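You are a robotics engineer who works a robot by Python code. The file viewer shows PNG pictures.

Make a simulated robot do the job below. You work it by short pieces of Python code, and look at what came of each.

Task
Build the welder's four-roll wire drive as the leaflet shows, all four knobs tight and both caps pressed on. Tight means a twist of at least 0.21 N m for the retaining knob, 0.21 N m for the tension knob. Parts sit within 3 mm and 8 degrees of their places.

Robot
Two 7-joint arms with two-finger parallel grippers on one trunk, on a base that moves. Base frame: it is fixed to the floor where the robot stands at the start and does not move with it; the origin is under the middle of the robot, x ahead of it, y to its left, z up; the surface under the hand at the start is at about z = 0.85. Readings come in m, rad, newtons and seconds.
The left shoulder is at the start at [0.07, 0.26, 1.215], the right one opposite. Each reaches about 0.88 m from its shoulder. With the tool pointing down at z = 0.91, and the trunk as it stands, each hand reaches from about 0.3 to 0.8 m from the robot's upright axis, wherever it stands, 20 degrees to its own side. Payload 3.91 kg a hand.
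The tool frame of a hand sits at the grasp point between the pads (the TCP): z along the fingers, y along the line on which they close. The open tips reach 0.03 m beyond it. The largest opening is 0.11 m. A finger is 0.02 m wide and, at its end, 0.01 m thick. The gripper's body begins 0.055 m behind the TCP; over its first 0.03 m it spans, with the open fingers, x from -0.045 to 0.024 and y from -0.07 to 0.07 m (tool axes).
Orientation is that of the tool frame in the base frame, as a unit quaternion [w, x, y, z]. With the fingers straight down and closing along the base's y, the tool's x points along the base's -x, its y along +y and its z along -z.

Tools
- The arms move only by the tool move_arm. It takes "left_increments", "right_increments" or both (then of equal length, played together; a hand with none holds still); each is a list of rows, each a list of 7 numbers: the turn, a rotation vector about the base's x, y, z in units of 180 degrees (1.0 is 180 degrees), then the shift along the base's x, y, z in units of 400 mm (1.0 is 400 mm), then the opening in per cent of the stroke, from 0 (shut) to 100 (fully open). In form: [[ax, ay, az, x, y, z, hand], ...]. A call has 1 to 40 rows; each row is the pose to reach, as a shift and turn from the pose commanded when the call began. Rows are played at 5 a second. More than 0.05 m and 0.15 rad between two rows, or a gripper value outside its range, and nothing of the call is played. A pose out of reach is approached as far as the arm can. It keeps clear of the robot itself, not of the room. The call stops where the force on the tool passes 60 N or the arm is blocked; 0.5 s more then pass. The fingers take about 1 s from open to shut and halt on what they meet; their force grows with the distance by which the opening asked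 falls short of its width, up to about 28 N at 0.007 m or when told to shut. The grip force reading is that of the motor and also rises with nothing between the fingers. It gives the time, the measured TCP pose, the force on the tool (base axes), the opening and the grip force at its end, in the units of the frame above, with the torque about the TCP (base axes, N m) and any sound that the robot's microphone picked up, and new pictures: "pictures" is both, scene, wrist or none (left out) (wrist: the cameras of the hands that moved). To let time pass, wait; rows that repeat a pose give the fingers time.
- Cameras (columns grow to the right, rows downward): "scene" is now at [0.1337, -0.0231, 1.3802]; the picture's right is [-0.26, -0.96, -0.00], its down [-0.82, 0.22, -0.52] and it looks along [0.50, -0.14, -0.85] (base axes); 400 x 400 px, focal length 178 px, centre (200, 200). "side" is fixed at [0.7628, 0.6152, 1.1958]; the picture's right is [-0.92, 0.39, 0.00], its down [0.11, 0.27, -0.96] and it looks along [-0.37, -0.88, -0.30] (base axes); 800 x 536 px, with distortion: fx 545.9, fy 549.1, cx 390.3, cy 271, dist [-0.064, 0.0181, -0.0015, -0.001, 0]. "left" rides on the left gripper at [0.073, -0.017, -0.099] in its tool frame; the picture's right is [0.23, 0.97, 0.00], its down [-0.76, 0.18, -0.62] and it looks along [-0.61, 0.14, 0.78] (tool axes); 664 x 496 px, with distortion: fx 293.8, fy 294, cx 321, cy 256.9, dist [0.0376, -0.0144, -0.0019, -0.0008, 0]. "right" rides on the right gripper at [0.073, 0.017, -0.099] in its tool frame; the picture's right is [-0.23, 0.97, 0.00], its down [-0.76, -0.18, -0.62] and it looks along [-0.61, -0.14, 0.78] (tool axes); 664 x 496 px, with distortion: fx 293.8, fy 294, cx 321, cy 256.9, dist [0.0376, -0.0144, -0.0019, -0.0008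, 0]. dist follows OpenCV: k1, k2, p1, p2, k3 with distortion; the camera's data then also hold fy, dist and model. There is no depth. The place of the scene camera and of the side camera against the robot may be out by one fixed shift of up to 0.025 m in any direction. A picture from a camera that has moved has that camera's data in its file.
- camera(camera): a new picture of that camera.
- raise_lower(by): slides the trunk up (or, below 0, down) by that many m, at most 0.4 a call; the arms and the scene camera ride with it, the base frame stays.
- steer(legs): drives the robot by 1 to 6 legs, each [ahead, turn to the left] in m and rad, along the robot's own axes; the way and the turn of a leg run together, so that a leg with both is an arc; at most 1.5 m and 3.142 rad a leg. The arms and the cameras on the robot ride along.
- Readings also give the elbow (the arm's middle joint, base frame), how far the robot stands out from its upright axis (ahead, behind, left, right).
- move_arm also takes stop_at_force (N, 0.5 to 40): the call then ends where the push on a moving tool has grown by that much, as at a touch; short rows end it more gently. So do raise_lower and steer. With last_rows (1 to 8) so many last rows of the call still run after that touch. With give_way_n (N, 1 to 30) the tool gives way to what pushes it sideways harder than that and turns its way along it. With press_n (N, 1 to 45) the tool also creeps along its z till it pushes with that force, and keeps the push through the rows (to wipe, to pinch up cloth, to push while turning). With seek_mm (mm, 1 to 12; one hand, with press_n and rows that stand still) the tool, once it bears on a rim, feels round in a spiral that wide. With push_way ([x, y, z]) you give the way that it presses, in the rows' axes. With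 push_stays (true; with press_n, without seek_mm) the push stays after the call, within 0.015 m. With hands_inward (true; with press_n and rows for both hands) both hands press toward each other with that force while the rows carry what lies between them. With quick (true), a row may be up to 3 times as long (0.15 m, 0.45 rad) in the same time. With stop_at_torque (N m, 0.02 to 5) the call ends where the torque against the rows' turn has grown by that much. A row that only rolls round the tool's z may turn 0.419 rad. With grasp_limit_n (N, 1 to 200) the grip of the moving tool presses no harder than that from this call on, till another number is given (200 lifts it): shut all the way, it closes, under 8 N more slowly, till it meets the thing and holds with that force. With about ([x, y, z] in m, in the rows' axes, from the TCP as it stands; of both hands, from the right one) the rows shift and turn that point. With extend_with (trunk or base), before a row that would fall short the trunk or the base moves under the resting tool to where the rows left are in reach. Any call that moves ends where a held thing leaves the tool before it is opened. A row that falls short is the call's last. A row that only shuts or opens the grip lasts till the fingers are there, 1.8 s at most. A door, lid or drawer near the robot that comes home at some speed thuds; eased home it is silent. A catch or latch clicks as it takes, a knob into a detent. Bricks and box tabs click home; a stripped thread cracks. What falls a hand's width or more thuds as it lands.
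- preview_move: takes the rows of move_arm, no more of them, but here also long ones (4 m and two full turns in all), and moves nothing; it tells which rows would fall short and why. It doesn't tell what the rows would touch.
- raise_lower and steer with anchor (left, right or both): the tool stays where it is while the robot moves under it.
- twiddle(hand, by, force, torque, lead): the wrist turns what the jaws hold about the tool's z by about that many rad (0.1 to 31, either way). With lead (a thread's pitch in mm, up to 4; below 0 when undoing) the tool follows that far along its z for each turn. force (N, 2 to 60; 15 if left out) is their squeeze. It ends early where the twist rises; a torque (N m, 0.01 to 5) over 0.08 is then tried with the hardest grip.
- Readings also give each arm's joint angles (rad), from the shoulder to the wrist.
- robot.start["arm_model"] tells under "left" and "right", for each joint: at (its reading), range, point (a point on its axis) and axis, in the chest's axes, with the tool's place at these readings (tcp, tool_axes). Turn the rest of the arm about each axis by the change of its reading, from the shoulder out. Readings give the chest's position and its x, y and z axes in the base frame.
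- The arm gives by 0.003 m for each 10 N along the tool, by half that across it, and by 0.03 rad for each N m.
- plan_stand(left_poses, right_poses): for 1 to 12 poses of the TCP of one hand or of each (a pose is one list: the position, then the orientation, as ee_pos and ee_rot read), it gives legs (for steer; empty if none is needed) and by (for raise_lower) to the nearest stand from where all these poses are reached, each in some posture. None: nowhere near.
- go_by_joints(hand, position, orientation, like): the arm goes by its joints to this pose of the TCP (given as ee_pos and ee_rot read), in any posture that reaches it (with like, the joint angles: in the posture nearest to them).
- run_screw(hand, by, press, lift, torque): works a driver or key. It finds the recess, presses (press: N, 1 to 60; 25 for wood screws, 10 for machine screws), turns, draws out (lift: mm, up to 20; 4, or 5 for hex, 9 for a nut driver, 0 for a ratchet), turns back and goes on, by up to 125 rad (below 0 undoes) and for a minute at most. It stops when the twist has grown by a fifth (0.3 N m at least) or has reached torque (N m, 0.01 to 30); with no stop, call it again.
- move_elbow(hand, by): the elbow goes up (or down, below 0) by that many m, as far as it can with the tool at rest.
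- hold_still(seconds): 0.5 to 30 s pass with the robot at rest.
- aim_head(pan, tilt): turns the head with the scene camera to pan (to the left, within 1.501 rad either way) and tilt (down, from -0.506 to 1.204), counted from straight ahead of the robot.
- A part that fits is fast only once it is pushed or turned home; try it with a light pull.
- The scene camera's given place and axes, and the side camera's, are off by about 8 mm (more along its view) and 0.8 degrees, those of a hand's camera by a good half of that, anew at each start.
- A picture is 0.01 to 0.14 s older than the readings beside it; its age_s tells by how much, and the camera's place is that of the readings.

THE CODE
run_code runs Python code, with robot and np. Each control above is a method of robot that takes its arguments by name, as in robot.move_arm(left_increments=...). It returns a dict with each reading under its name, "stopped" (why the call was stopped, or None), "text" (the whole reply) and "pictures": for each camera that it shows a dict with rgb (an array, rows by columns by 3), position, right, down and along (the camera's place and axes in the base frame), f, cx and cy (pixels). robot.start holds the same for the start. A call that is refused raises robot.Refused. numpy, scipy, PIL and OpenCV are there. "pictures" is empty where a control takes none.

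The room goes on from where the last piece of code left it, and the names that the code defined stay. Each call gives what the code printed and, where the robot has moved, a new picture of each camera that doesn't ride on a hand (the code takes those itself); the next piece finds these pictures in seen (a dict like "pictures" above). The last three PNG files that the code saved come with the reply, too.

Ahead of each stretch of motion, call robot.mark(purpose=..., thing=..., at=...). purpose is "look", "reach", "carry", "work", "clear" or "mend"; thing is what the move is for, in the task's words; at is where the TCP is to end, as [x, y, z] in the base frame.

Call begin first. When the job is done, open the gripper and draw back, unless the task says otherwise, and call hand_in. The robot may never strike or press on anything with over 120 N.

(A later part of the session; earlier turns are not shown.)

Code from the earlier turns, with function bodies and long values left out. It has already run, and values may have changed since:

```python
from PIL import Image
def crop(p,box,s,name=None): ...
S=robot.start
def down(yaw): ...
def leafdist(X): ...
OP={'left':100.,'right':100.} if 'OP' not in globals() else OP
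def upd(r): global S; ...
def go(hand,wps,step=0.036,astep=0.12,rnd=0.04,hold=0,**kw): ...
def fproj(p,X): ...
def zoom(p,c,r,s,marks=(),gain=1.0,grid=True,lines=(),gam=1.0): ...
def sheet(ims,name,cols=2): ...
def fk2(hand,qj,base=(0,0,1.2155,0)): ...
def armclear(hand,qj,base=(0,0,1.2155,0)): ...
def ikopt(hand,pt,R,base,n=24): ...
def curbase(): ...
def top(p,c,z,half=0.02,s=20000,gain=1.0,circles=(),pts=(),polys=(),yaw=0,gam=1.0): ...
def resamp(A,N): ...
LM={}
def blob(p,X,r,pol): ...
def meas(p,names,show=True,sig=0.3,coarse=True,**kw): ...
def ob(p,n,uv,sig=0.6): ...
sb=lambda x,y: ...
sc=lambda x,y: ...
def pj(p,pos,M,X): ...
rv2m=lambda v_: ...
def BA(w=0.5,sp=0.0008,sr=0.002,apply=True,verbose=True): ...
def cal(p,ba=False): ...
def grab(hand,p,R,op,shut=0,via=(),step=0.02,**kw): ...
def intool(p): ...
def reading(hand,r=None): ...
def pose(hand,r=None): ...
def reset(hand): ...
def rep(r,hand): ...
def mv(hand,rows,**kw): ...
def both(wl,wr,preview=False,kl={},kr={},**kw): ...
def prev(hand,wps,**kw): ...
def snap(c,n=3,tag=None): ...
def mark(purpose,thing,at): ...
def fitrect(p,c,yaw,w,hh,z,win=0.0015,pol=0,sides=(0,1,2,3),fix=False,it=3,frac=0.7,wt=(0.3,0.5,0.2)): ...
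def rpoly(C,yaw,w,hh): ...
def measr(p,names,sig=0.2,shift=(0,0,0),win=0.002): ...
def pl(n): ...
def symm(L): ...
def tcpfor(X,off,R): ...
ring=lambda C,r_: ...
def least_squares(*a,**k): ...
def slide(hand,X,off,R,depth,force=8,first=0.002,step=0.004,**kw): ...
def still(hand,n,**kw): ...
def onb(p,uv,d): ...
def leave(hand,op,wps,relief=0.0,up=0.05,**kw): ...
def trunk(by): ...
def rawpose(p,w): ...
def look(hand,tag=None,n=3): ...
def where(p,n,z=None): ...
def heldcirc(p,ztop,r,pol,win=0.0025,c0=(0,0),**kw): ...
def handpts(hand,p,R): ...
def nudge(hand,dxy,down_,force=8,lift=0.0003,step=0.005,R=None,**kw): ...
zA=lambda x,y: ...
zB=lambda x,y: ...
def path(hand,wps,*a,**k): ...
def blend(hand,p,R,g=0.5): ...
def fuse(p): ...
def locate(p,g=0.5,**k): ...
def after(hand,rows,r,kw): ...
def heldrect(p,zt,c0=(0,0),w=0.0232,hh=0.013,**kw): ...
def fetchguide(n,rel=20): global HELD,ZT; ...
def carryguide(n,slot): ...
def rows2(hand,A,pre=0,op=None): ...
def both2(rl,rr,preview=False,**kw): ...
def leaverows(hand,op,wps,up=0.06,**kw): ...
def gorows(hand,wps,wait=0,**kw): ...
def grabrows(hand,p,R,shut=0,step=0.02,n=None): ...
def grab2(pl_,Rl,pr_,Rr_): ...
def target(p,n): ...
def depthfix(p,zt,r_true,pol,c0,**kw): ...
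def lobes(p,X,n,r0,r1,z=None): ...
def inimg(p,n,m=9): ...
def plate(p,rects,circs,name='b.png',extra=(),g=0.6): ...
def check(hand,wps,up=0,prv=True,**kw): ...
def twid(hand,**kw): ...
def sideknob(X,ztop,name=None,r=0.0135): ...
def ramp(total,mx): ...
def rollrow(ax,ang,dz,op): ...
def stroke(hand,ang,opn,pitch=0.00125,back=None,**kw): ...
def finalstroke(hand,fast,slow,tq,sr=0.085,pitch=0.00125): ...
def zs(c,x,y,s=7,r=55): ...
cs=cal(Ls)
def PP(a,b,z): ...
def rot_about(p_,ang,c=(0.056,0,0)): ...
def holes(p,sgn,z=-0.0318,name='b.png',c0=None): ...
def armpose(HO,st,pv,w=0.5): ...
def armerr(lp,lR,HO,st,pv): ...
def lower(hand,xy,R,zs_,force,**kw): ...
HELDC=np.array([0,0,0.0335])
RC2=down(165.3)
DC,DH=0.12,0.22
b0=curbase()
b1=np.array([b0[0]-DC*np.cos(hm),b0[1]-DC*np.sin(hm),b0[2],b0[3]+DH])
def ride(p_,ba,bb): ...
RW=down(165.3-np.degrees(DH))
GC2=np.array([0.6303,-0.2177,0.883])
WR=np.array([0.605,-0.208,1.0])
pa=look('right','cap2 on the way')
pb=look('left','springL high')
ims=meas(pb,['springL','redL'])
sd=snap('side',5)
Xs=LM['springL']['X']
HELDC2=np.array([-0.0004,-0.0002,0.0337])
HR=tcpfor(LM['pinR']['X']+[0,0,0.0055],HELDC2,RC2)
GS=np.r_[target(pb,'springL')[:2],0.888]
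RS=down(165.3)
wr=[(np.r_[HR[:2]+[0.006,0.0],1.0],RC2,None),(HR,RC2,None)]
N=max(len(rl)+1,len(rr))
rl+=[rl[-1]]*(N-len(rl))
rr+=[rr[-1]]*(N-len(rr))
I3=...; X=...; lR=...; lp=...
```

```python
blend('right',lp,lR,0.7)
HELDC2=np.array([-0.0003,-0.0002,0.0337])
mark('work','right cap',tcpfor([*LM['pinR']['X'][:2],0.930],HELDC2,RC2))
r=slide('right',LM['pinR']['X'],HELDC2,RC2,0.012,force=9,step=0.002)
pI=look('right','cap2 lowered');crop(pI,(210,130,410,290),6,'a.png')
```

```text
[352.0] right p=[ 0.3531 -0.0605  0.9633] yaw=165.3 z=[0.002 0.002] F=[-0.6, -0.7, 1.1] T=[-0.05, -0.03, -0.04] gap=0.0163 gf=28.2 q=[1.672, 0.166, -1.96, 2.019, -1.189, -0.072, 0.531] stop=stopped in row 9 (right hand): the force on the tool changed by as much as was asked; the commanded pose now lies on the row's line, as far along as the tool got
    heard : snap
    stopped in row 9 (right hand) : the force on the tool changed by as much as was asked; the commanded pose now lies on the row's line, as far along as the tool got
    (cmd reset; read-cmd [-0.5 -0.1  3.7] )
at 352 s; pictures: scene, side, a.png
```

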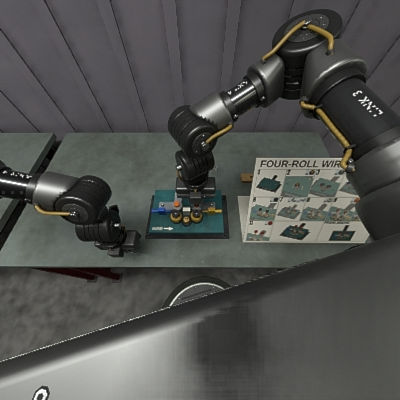

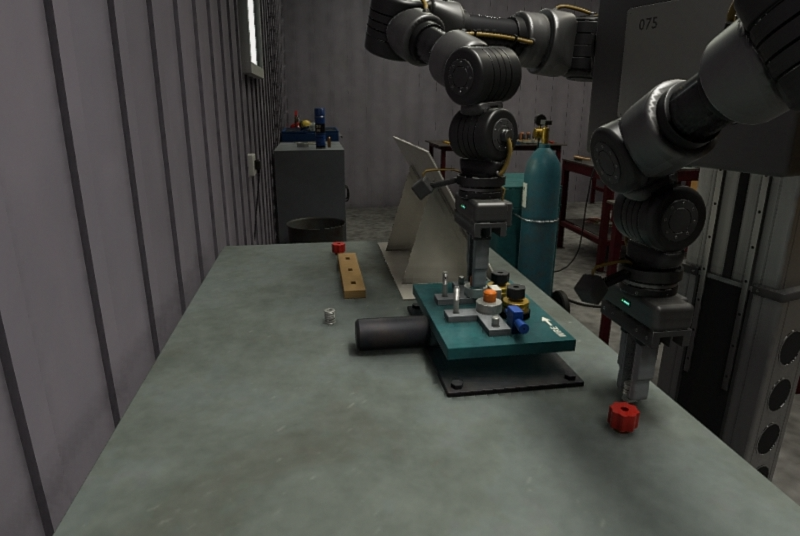

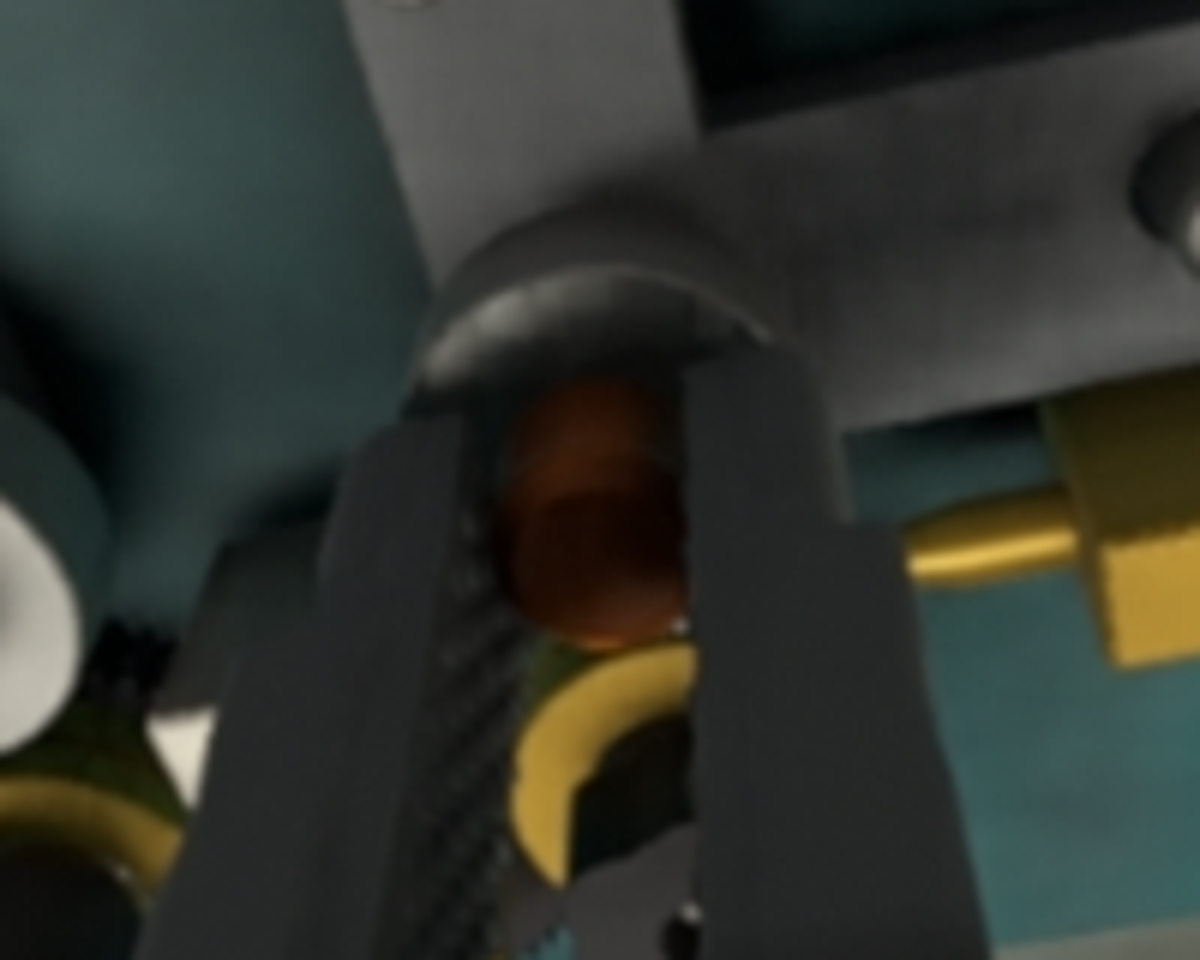

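```python
pSg=look('left','springL gripped');zS=-(0.8895-0.871)
offs,I3=heldcirc(pSg,zS,0.0046,-1,win=0.002,c0=(0.001,0))
HELDS=np.r_[offs,0.0395];HL=tcpfor(LM['studL']['X']+[0,0,0.0065],HELDS,RS)
HS=np.r_[LM['springR']['X'][:2],0.92]
wr=[(np.array([0.43,-0.115,1.0]),RC2,None),(HS+[-0.015,0.009,0.035],RC2,None),(HS,RC2,None)]
wl=[(GS+[0,0,0.045],RS,None),(np.array([0.33,0.13,1.0]),RS,None),(np.r_[HL[:2]+[-0.006,0.009],1.012],RS,None),(HL,RS,None)]
ok=check('right',wr,up=0.035,prv=False,rnd=0.02) and check('left',wl,prv=False,rnd=0.025)
rr=leaverows('right',26,wr,up=0.035,rnd=0.02);rl=gorows('left',wl,wait=1,rnd=0.025,step=0.03)
if ok and both2(rl,rr,preview=True):
    mark('clear','right cap',pose('right')[0]+[0,0,0.035]);mark('carry','left spring',tcpfor([*LM['studL']['X'][:2],0.914],HELDS,RS))
    r=both2(rl,rr)
    pH=look('left','springL over stud');Image.fromarray(pH['rgb']).resize((1328,992),Image.BICUBIC).save('a.png')
    offs2,I4=heldcirc(pH,zS,0.0046,-1,win=0.0015,c0=(offs[0],-offs[1]));sheet([I3,I4],'c.png',2)
```

```text
held [  0.77  -0.01 -18.5 ] r 5.21 e 0.06
rows 10 leaflet 0.057 arm 0.155 wall 0.178 | 
rows 11 leaflet 0.160 arm 0.245 wall 0.351 | 
13 every row is in reach
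[355.4] left p=[ 0.4166 -0.0048  0.9967] yaw=165.4 z=[0.002 0.002] F=[-0.3, -0.3, -0.2] T=[-0.01, -0.02, -0.04] gap=0.0163 gf=28.0 q=[1.745, -0.106, -1.95, 1.564, -1.178, 0.175, -0.176] stop=None
    read-cmd [-0.3  1.2 -1.5] [ 1.7 -2.2  1.9]
[355.4] right p=[ 0.5492 -0.1899  0.9185] yaw=165.3 z=[0.002 0.002] F=[-0.7, -0.4, 0.0] T=[0.03, -0.01, 0.0] gap=0.0264 gf=0.1 q=[1.602, 0.305, -2.121, 1.258, -1.056, 0.187, -0.297] stop=None
    read-cmd [ 1.2  0.5 -1.5] [ 1.7 -2.2 -0.1]
held [  0.74   0.16 -18.5 ] r 4.89 e 0.07
at 355 s; pictures: scene, side, a.png, c.png
```

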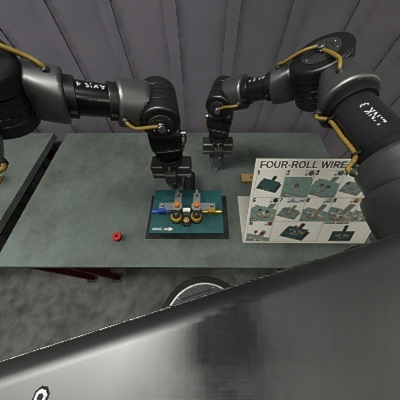

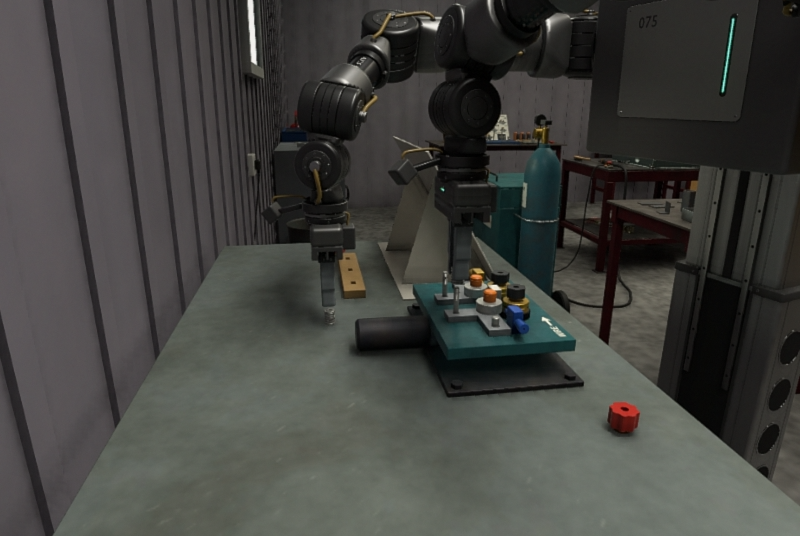

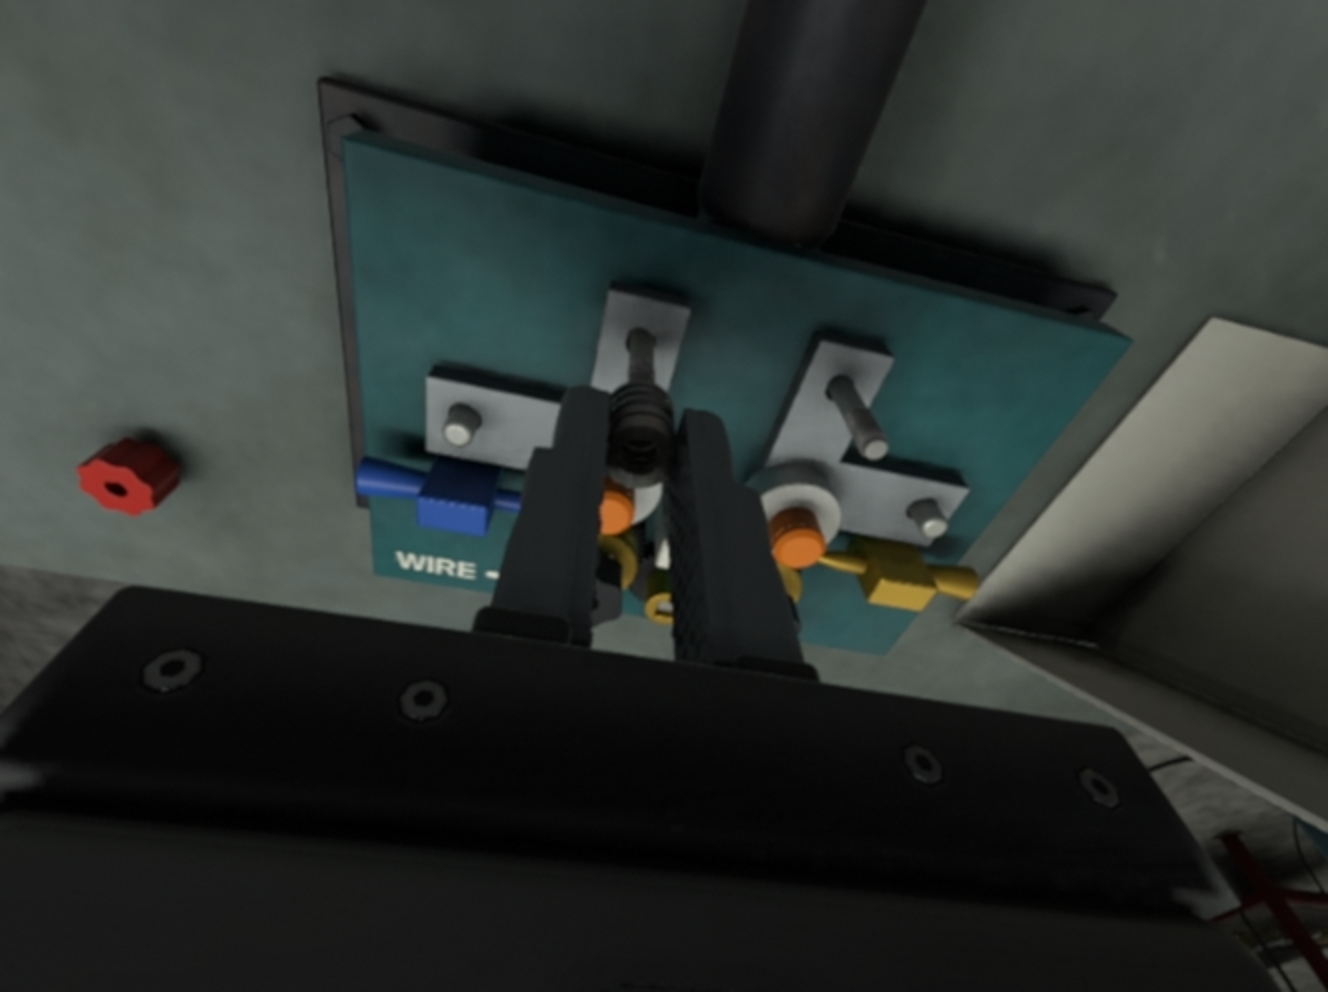

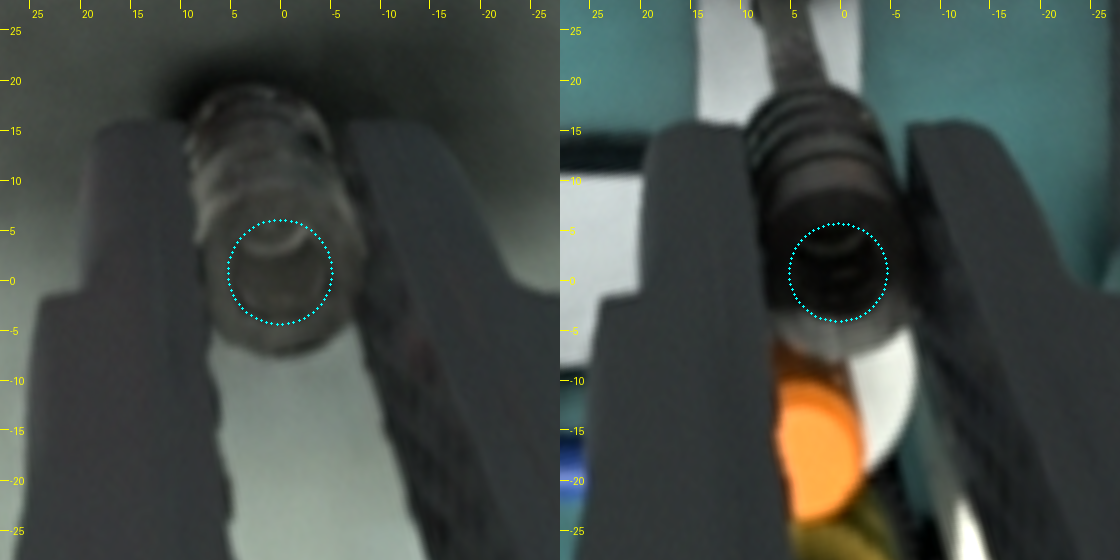

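```python
lp,lR=plate(pH,[],['pivL','studR','pivR','redL'],name='b.png',g=0.75)
HELDS=np.array([0.001,-0.0001,0.040])
Cb=lp+lR.apply(HELDS);print('off',((Cb-LM['studL']['X'])*1000).round(2),pose('left')[0],lp)
c=cal(pH,True);X=LM['studL']['X']
sheet([top(c,X,0.93,half=0.028,s=13000,gain=2,circles=[(np.r_[X[:2],0.9145],0.004),(np.r_[X[:2],0.93],0.004),(X,0.004)],polys=[ring(Cb,0.0084)])],'c.png',1)
r=slide('left',X,HELDS,RS,0.041,force=5,step=0.004)
pI=look('left','springL lowered');crop(pI,(220,130,420,290),6,'a.png')
```

```text
located-cmd [-0.34 -0.3   0.63  0.64  0.24  1.18] res {'pivL': [-0.1, 0.4], 'studR': [0.3, -0.3], 'pivR': [-0.2, 0.0], 'redL': [0.1, 0.0]}
off [-0.29  0.44  5.61] [ 0.4164 -0.0057  0.9978] [ 0.4163 -0.0057  0.9978]
[358.6] left p=[ 0.4176 -0.0066  0.9545] yaw=165.4 z=[0.002 0.004] F=[-1.1, 0.3, 0.7] T=[-0.01, 0.02, 0.0] gap=0.0163 gf=28.0 q=[1.662, -0.127, -1.998, 1.508, -1.14, 0.115, -0.208] stop=stopped in row 12 (left hand): the force on the tool changed by as much as was asked; the commanded pose now lies on the row's line, as far along as the tool got
    stopped in row 12 (left hand) : the force on the tool changed by as much as was asked; the commanded pose now lies on the row's line, as far along as the tool got
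    (cmd reset; read-cmd [ 0.9 -0.6  3.3] )
at 359 s; pictures: scene, side, b.png, c.png, a.png
```

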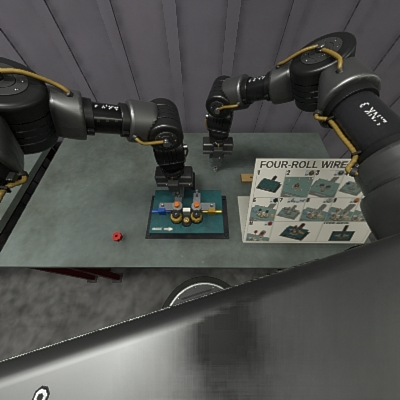

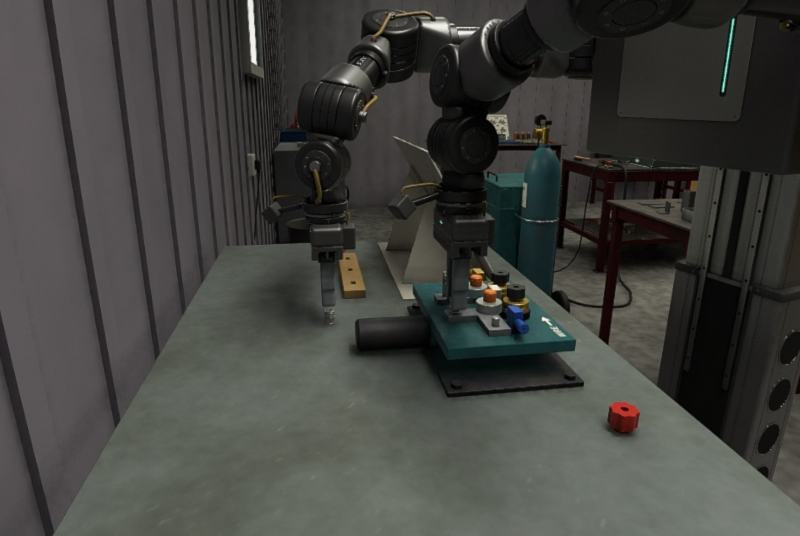

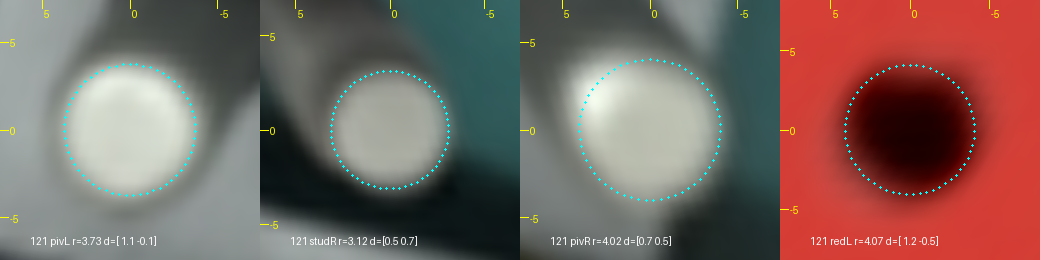

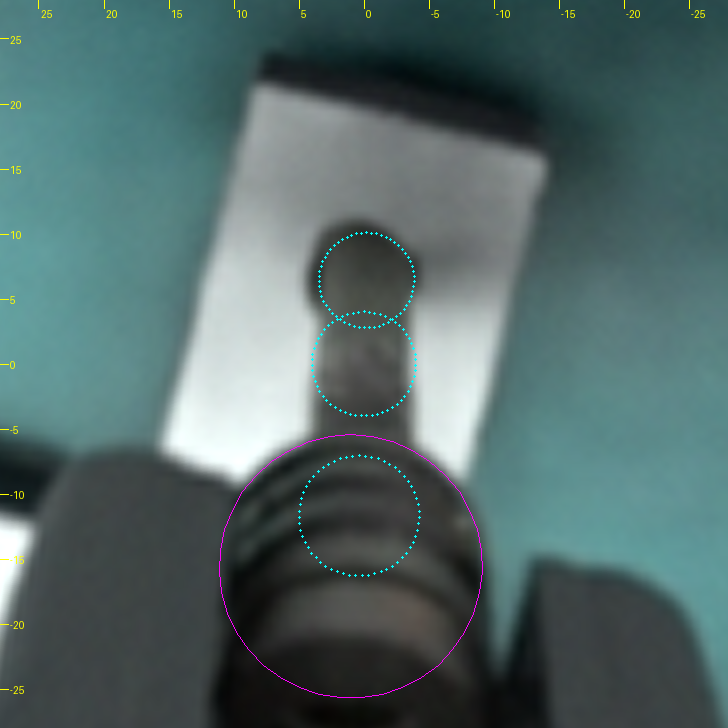

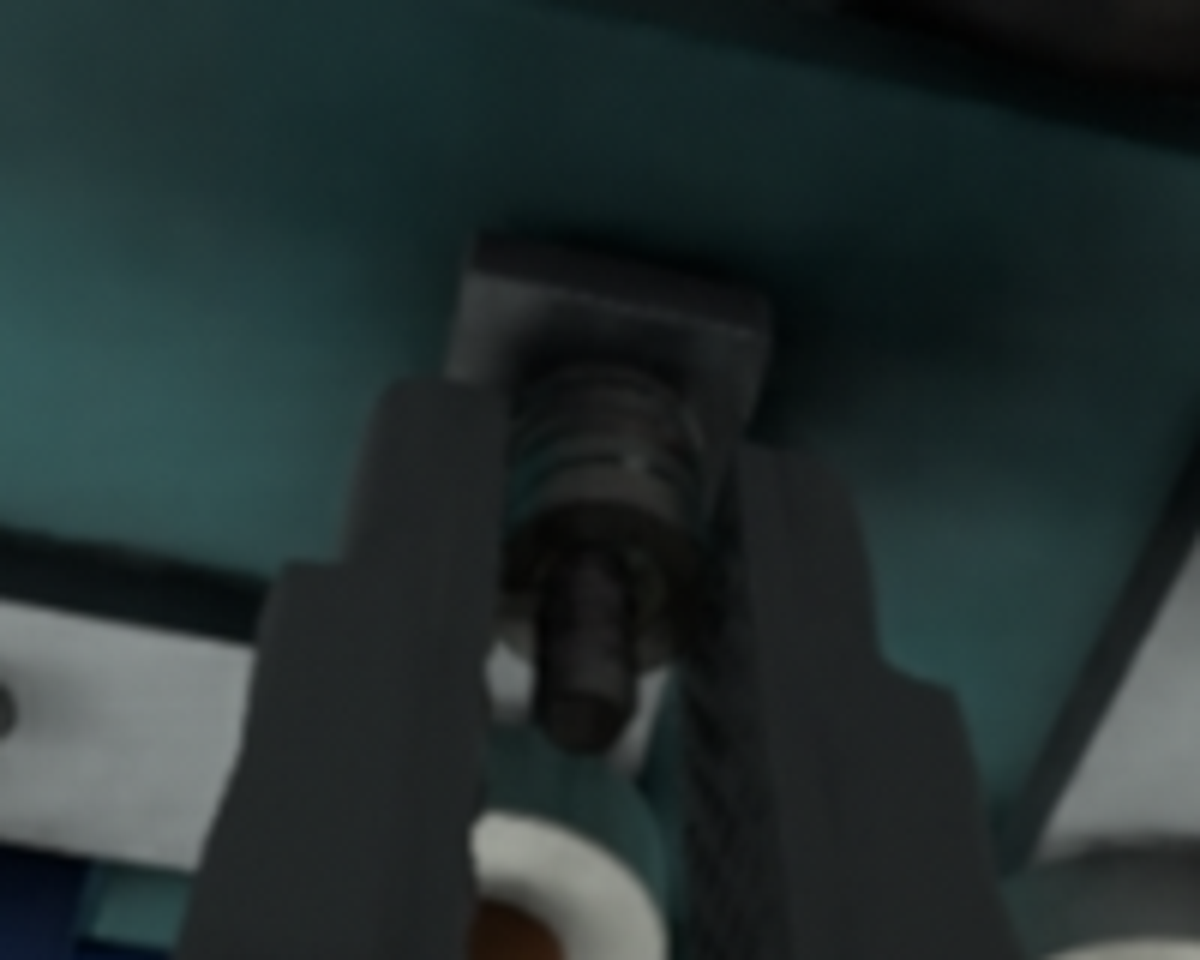

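```python
pS2=look('right','springR hover');LM['springR']['r']=0.0047
ims=meas(pS2,['springR'],coarse=False);GS2=np.r_[target(pS2,'springR')[:2],0.889];print(GS2)
RK=down(245);HK=np.r_[LM['redL']['X'][:2],0.925]
wl=[(np.array([0.385,0.09,0.995]),down(196),44),(HK+[0.003,-0.012,0.03],down(238),44),(HK,RK,44)]
ok=check('left',wl,up=0.042,prv=False,rnd=0.02,astep=0.14)
rl=leaverows('left',26,wl,up=0.042,rnd=0.02,astep=0.14);rr=grabrows('right',GS2,RC2,step=0.012)
rr=[[0,0,0,0,0,0,OP['right']]]*max(0,len(rl)-len(rr))+rr;rl+=[rl[-1]]*(len(rr)-len(rl));rl.append(rl[-1]);rr.append(rr[-1][:6]+[0.])
if ok and np.linalg.norm(GS2[:2]-LM['springR']['X'][:2])<0.003 and both2(rl,rr,preview=True):
    mark('clear','left spring',pose('left')[0]+[0,0,0.042]);mark('reach','right spring and left tension knob',GS2)
    r=both2(rl,rr)
    pSg=look('right','springR gripped');offs,I3=heldcirc(pSg,zS,0.0048,-1,win=0.002)
    pK=look('left','redL hover');Image.fromarray(pK['rgb']).resize((1328,992),Image.BICUBIC).save('a.png')
    LM['redL']['r']=0.0043;ims+=meas(pK,['redL']);print(target(pK,'redL'))
    sheet(ims+[I3,top(cal(pK),target(pK,'redL'),0.8749,half=0.022,s=13000,circles=[(target(pK,'redL'),0.016)])],'b.png',4)
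```

```text
[ 0.5464 -0.1904  0.889 ]
rows 13 leaflet 0.159 arm 0.238 wall 0.351 | 
15 every row is in reach
[362.6] left p=[0.337  0.2329 0.9245] yaw=-115.0 z=[-0.001  0.002] F=[0.6, 0.1, 0.4] T=[-0.02, 0.01, 0.0] gap=0.0446 gf=0.0 q=[1.58, 0.522, -2.049, 2.135, -1.161, -0.239, 1.098] stop=None
    read-cmd [ 0.5 -1.1 -0.5] [ 1.7  1.1 -0.1]
[362.6] right p=[ 0.548  -0.1895  0.8863] yaw=165.3 z=[0.002 0.002] F=[0.6, -0.4, 0.9] T=[-0.01, -0.03, -0.03] gap=0.016 gf=28.0 q=[1.536, 0.29, -2.136, 1.203, -1.014, 0.164, -0.319] stop=None
    read-cmd [ 1.6  0.9 -2.7] [ 1.7 -2.2 -0.1]
held [ -1.37   0.54 -18.5 ] r 4.98 e 0.08
[0.3369 0.2336 0.8749]
at 363 s; pictures: scene, side, a.png
```

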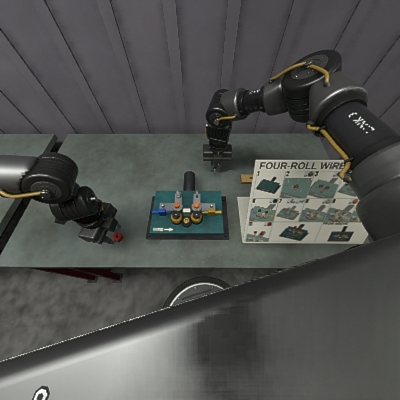

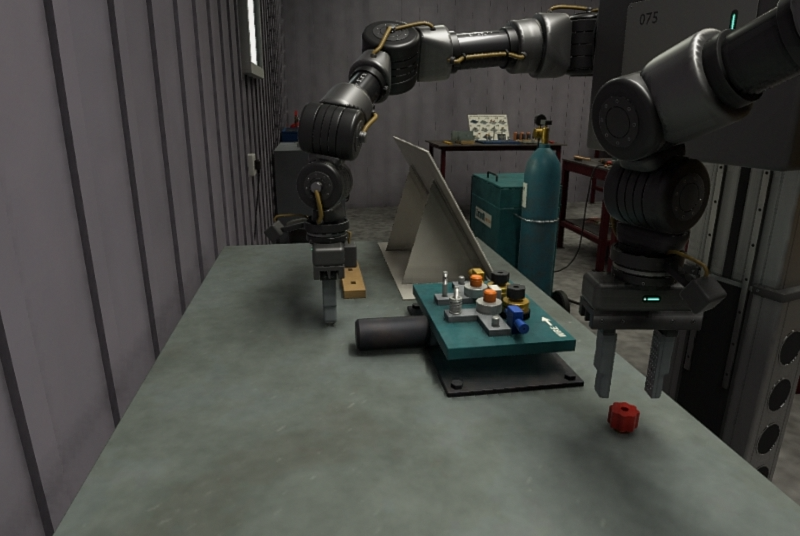

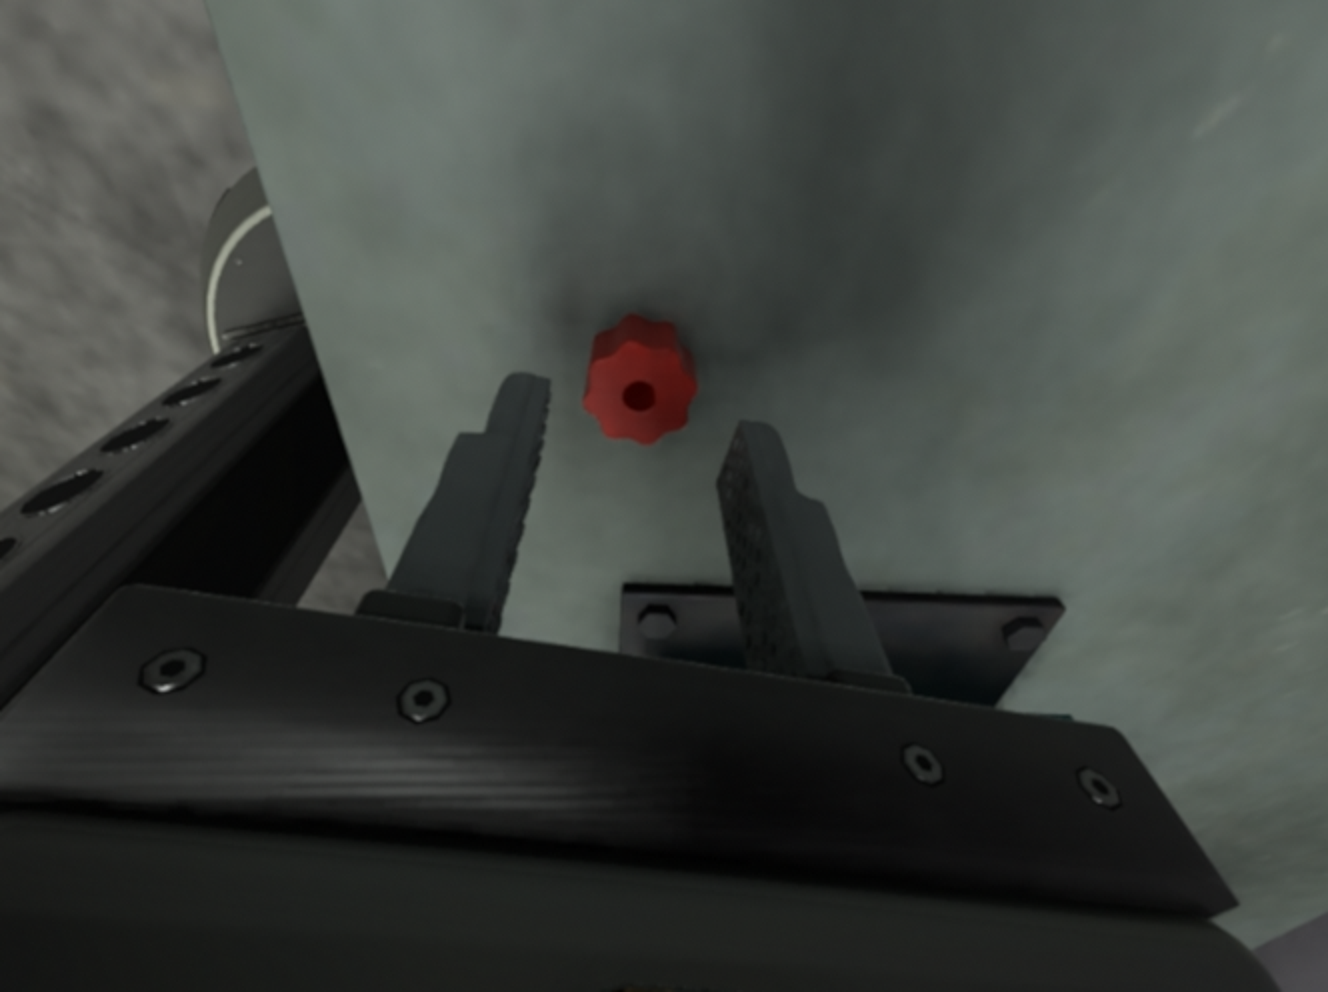

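```python
def held2(p,ztop,zbot,off,r,gain=2.0,half=0.024):
    t=intool(p);C=np.array([off[0],-off[1],ztop]);B=np.array([off[0],-off[1],zbot])
    return top(t,(0.004,0),ztop,half=half,s=300/half,gain=gain,circles=[(C,r),(B,r)])
ims=[]
for zt in(-0.0185,-0.0165):
    o_,_=heldcirc(pSg,zt,0.0048,-1,win=0.0015,c0=(-0.001,0));ims.append(held2(pSg,zt,zt-0.021,o_,0.0084))
X=target(pK,'redL');ims.append(top(cal(pK),X,0.8749,half=0.022,s=13000,gain=1.5,circles=[(X,0.016),(X,0.014)]))
sheet(ims,'a.png',3)
print(lobes(pK,X,8,0.012,0.018))
sd=snap('side',5);p_=reading('right')[0];T_=np.r_[p_[:2],0.85]
zoom(sd,fproj(cs,T_)[0]+[0,-12],22,18,gain=1.6,lines=[fproj(cs,ring(np.r_[p_[:2]+[0.003,0.013],z],0.01)) for z in(0.8563,0.859)]+[fproj(cs,ring(T_,0.0084))]).save('b.png')
print(pose('right')[0],fk2('right',S['right_joint angles'],curbase())[0])
```

```text
held [ -1.33   0.56 -18.5 ] r 5.01 e 0.07
held [ -0.11   0.19 -16.5 ] r 4.91 e 0.07
(np.float64(-2.308820200279541), np.float64(0.014638891855162806), np.float64(0.0009519263097993324))
[ 0.5469 -0.1902  0.888 ] [ 0.5475 -0.1904  0.8866]
at 363 s; pictures: a.png, b.png
```

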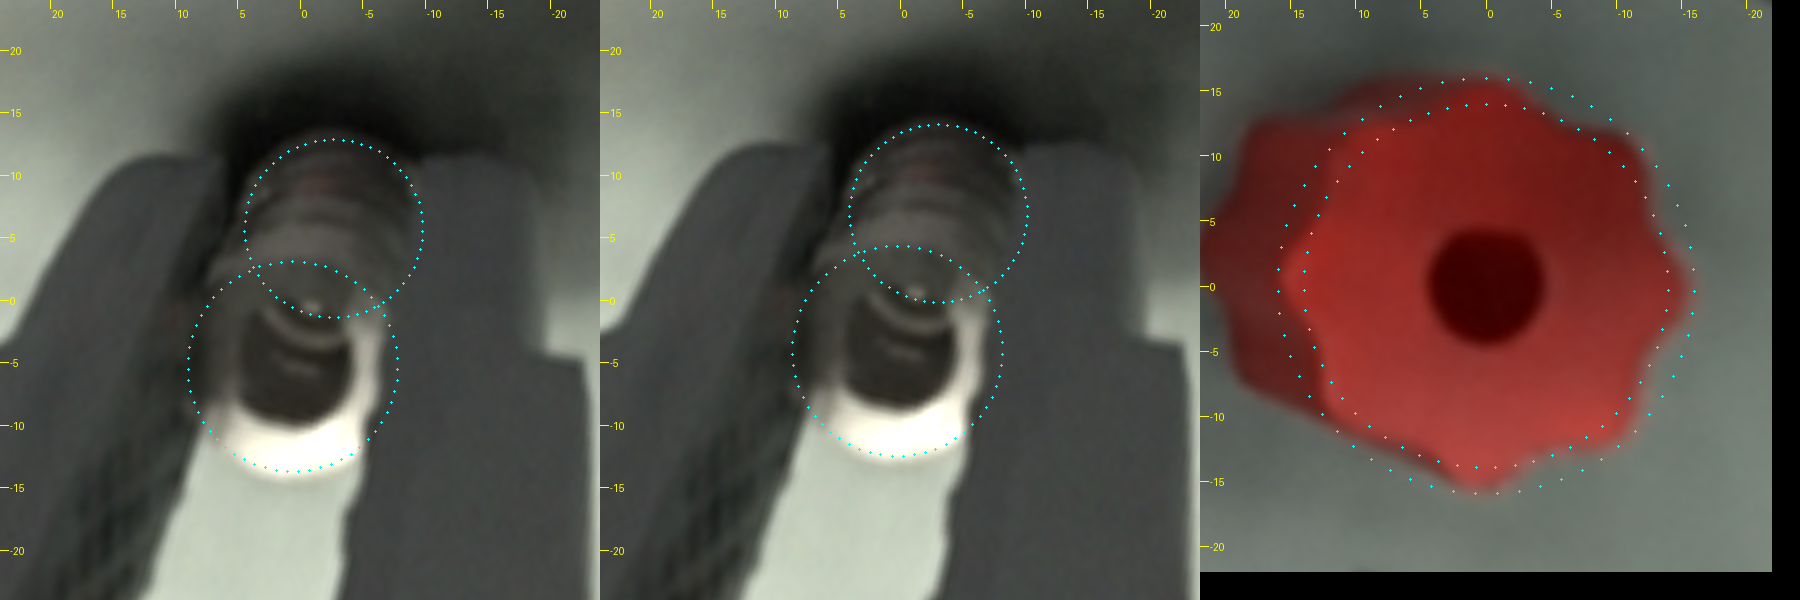

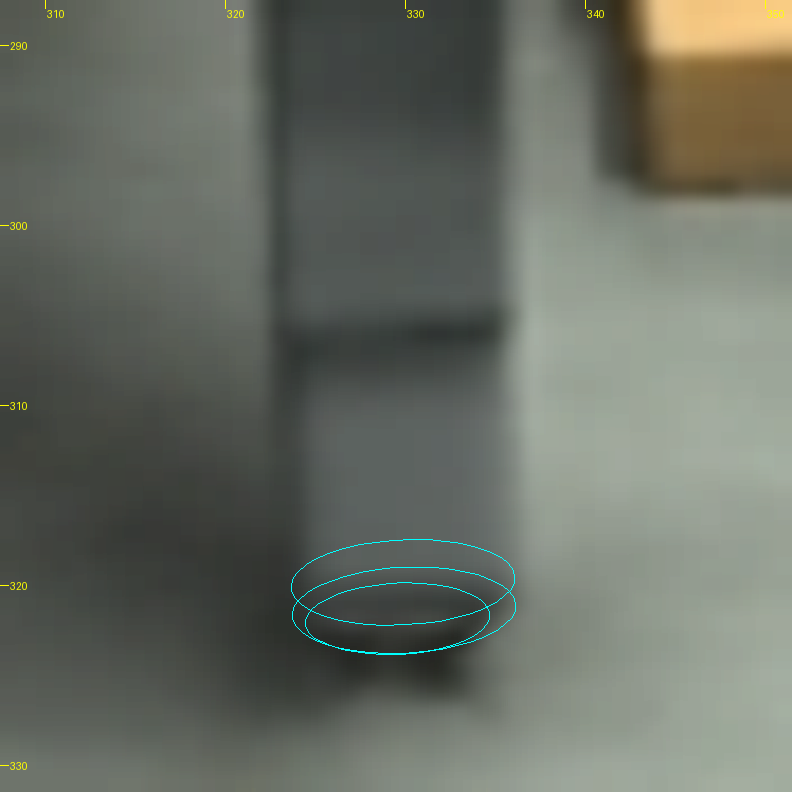

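```python
HELDS2=np.array([0.0,-0.0002,0.037]);HR=tcpfor(LM['studR']['X']+[0,0,0.0065],HELDS2,RC2)
GK=np.r_[target(pK,'redL')[:2],0.891];RK=down(245.2)
wr=[(pose('right')[0]+[0,0,0.045],RC2,None),(np.array([0.485,-0.14,0.995]),RC2,None),(np.r_[HR[:2]+[0.008,-0.006],1.01],RC2,None),(HR,RC2,None)]
rr=gorows('right',wr,rnd=0.02,step=0.03);rl=grabrows('left',GK,RK,step=0.012)
rl=[[0,0,0,0,0,0,OP['left']]]*max(0,len(rr)-len(rl))+rl;rr+=[rr[-1]]*(len(rl)-len(rr));rr.append(rr[-1]);rl.append(rl[-1][:6]+[0.])
if check('right',wr,prv=False,rnd=0.02) and both2(rl,rr,preview=True):
    mark('carry','right spring',tcpfor([*LM['studR']['X'][:2],0.914],HELDS2,RC2))
    r=both2(rl,rr)
    pH=look('right','springR over stud');Image.fromarray(pH['rgb']).resize((1328,992),Image.BICUBIC).save('a.png')
    offs2,I4=heldcirc(pH,-0.0163,0.0048,-1,win=0.0012)
    lp,lR=plate(pH,[],['studL','pivL','pivR'],name='b.png',g=0.0)
    Cb=lp+lR.apply(HELDS2);print('off',((Cb-LM['studR']['X'])*1000).round(2),pose('right')[0],lp)
    c=cal(pH,True);X=LM['studR']['X']
    sheet([I4,top(c,X,0.93,half=0.028,s=13000,gain=2,circles=[(np.r_[X[:2],0.9145],0.004),(np.r_[X[:2],0.93],0.004),(X,0.004)],polys=[ring(Cb,0.0084)])],'c.png',2)
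```

```text
rows 9 leaflet 0.067 arm 0.155 wall 0.179 | 
12 every row is in reach
[365.6] left p=[0.3376 0.2338 0.8897] yaw=-114.8 z=[ 0.001 -0.002] F=[0.3, -0.3, -0.1] T=[-0.01, 0.0, 0.01] gap=0.0306 gf=28.1 q=[1.496, 0.52, -2.065, 2.058, -1.117, -0.3, 1.028] stop=None
    read-cmd [ 0.7  0.2 -1.3] [-1.7 -1.1 -0.2]
[365.6] right p=[ 0.3998 -0.0712  0.9949] yaw=165.3 z=[0.002 0.002] F=[0.5, -0.1, 0.0] T=[0.01, 0.02, -0.01] gap=0.016 gf=28.0 q=[1.7, 0.225, -1.913, 1.899, -1.232, 0.019, 0.367] stop=None
    read-cmd [-0.5  1.2 -0.8] [ 1.7 -2.2 -0.1]
held [ -0.17  -0.05 -16.3 ] r 4.67 e 0.08
located-cmd [ 0.21 -0.85  0.02  0.3   0.42 -0.13] res {'studL': [0.0, -0.4], 'pivL': [-0.0, 0.4], 'pivR': [-0.0, 0.1]}
off [-0.25 -0.28  5.77] [ 0.4002 -0.0722  0.9956] [ 0.4    -0.0728  0.995 ]
at 366 s; pictures: scene, side, a.png, b.png, c.png
```

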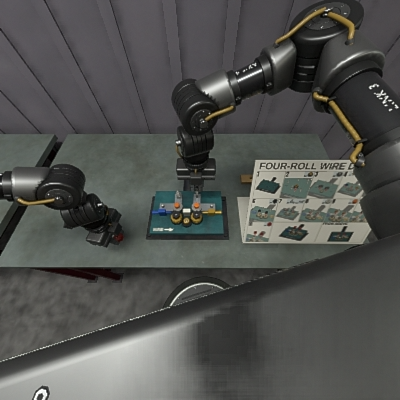

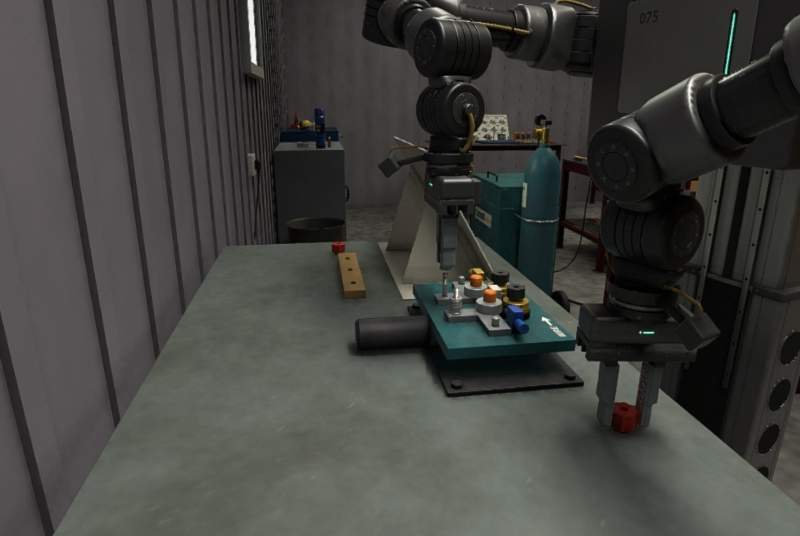

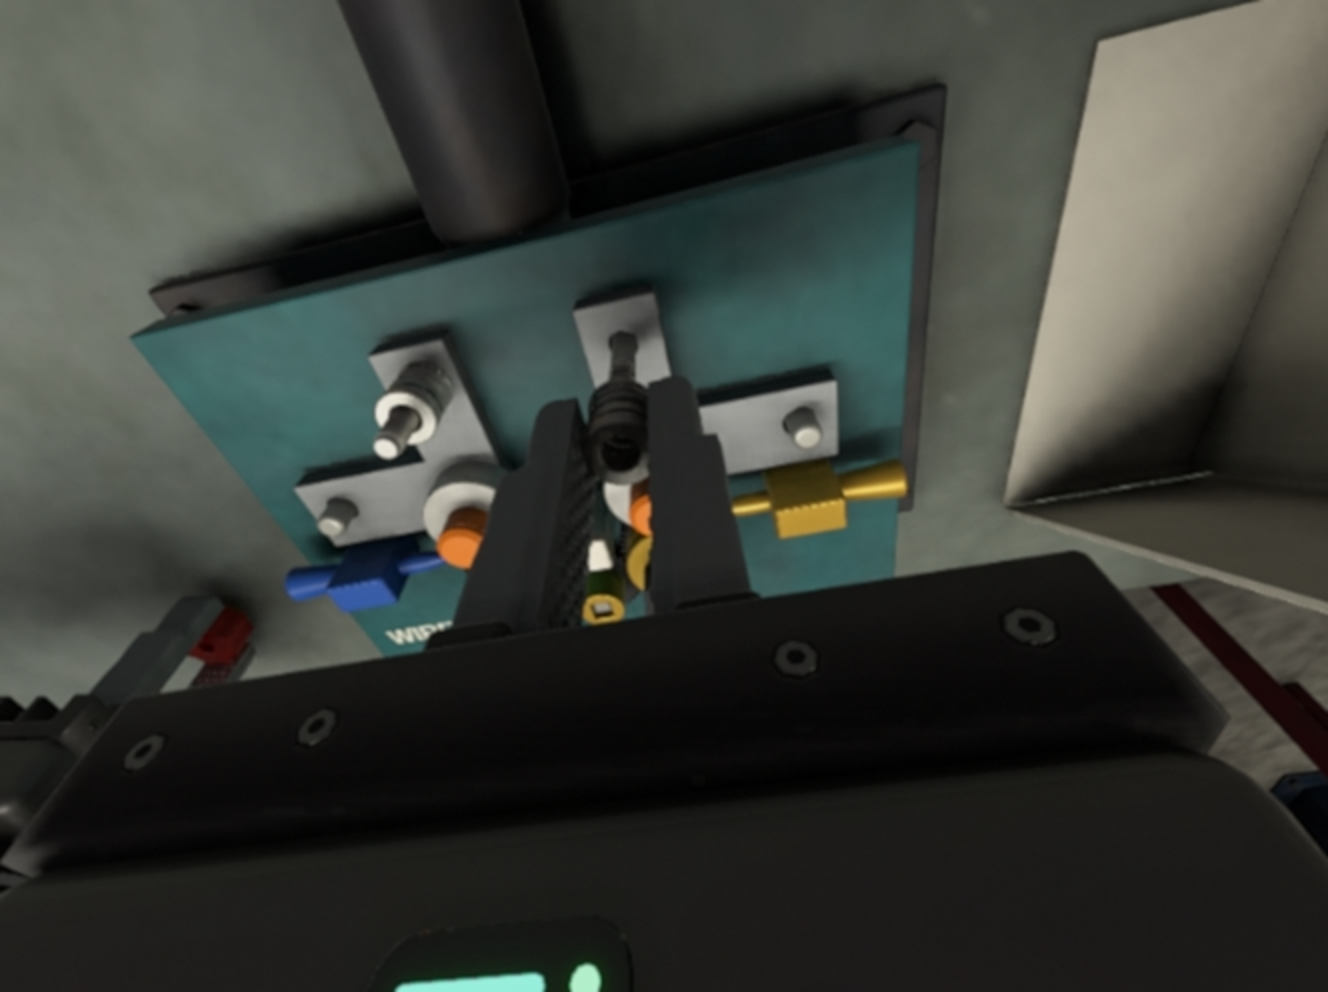

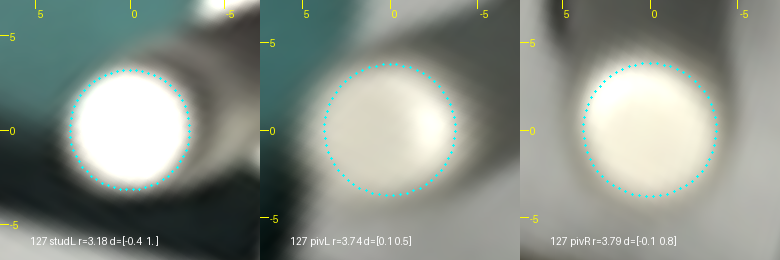

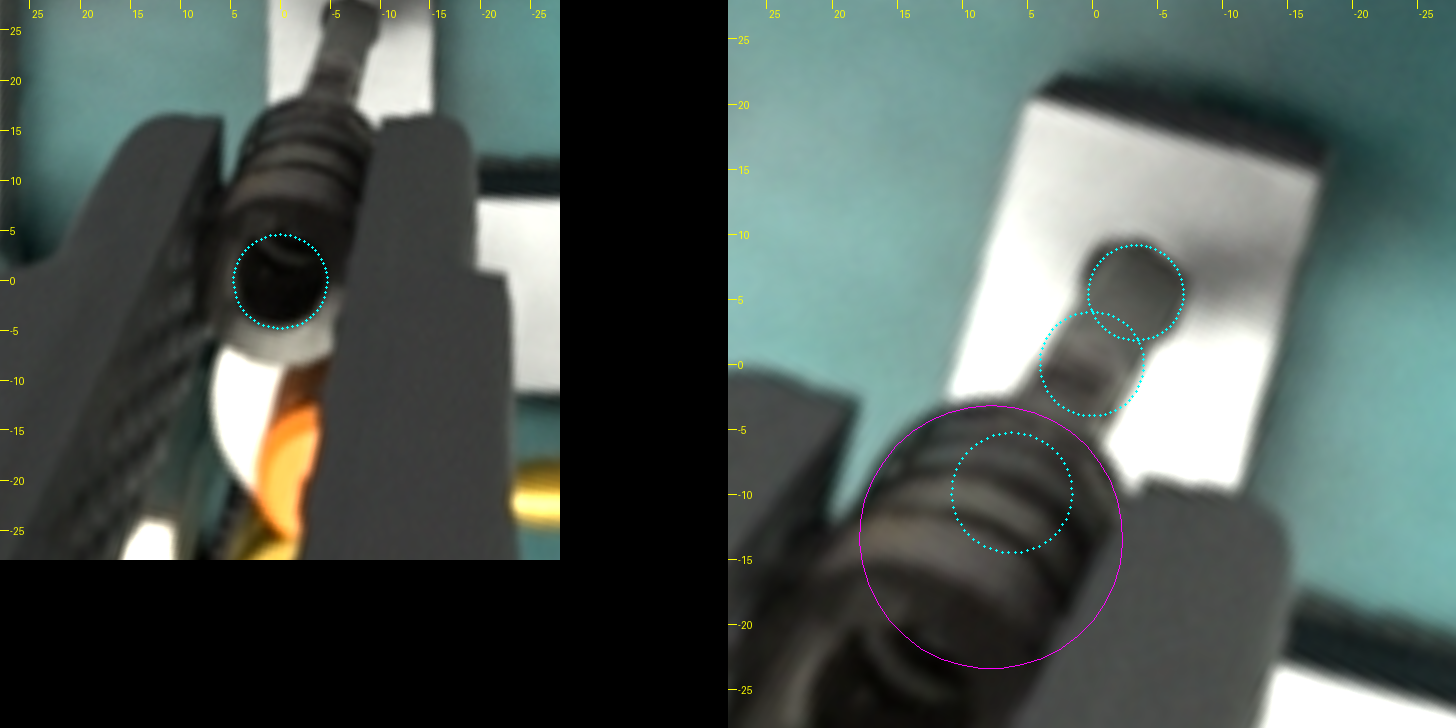

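```python
blend('right',lp,lR,0.7)
r=slide('right',LM['studR']['X'],HELDS2,RC2,0.041,force=5,step=0.004)
pI=look('right','springR lowered');I0=crop(pI,(210,130,410,290),5)
pKg=look('left','redL gripped');ims=[]
for zt in(-0.015,-0.016):
    o_,I=heldcirc(pKg,zt,0.0043,-1,win=0.0015);ims.append(I)
sheet([I0,ims[0]],'a.png',2)
print(fk2('left',S['left_joint angles'],curbase())[0],pose('left')[0])
```

```text
[368.7] right p=[ 0.4    -0.0726  0.9529] yaw=165.3 z=[0.002 0.002] F=[0.1, 1.2, 0.9] T=[0.01, 0.01, 0.01] gap=0.016 gf=28.6 q=[1.614, 0.211, -1.951, 1.843, -1.199, -0.058, 0.323] stop=stopped in row 12 (right hand): the force on the tool changed by as much as was asked; the commanded pose now lies on the row's line, as far along as the tool got
    stopped in row 12 (right hand) : the force on the tool changed by as much as was asked; the commanded pose now lies on the row's line, as far along as the tool got
    (cmd reset; read-cmd [-0.3 -0.2  4.7] )
held [ -0.89   0.13 -15.  ] r 4.53 e 0.07
held [ -1.57  -0.02 -16.  ] r 4.57 e 0.08
[0.338  0.2337 0.8896] [0.3372 0.2336 0.8905]
at 369 s; pictures: scene, side, a.png
```

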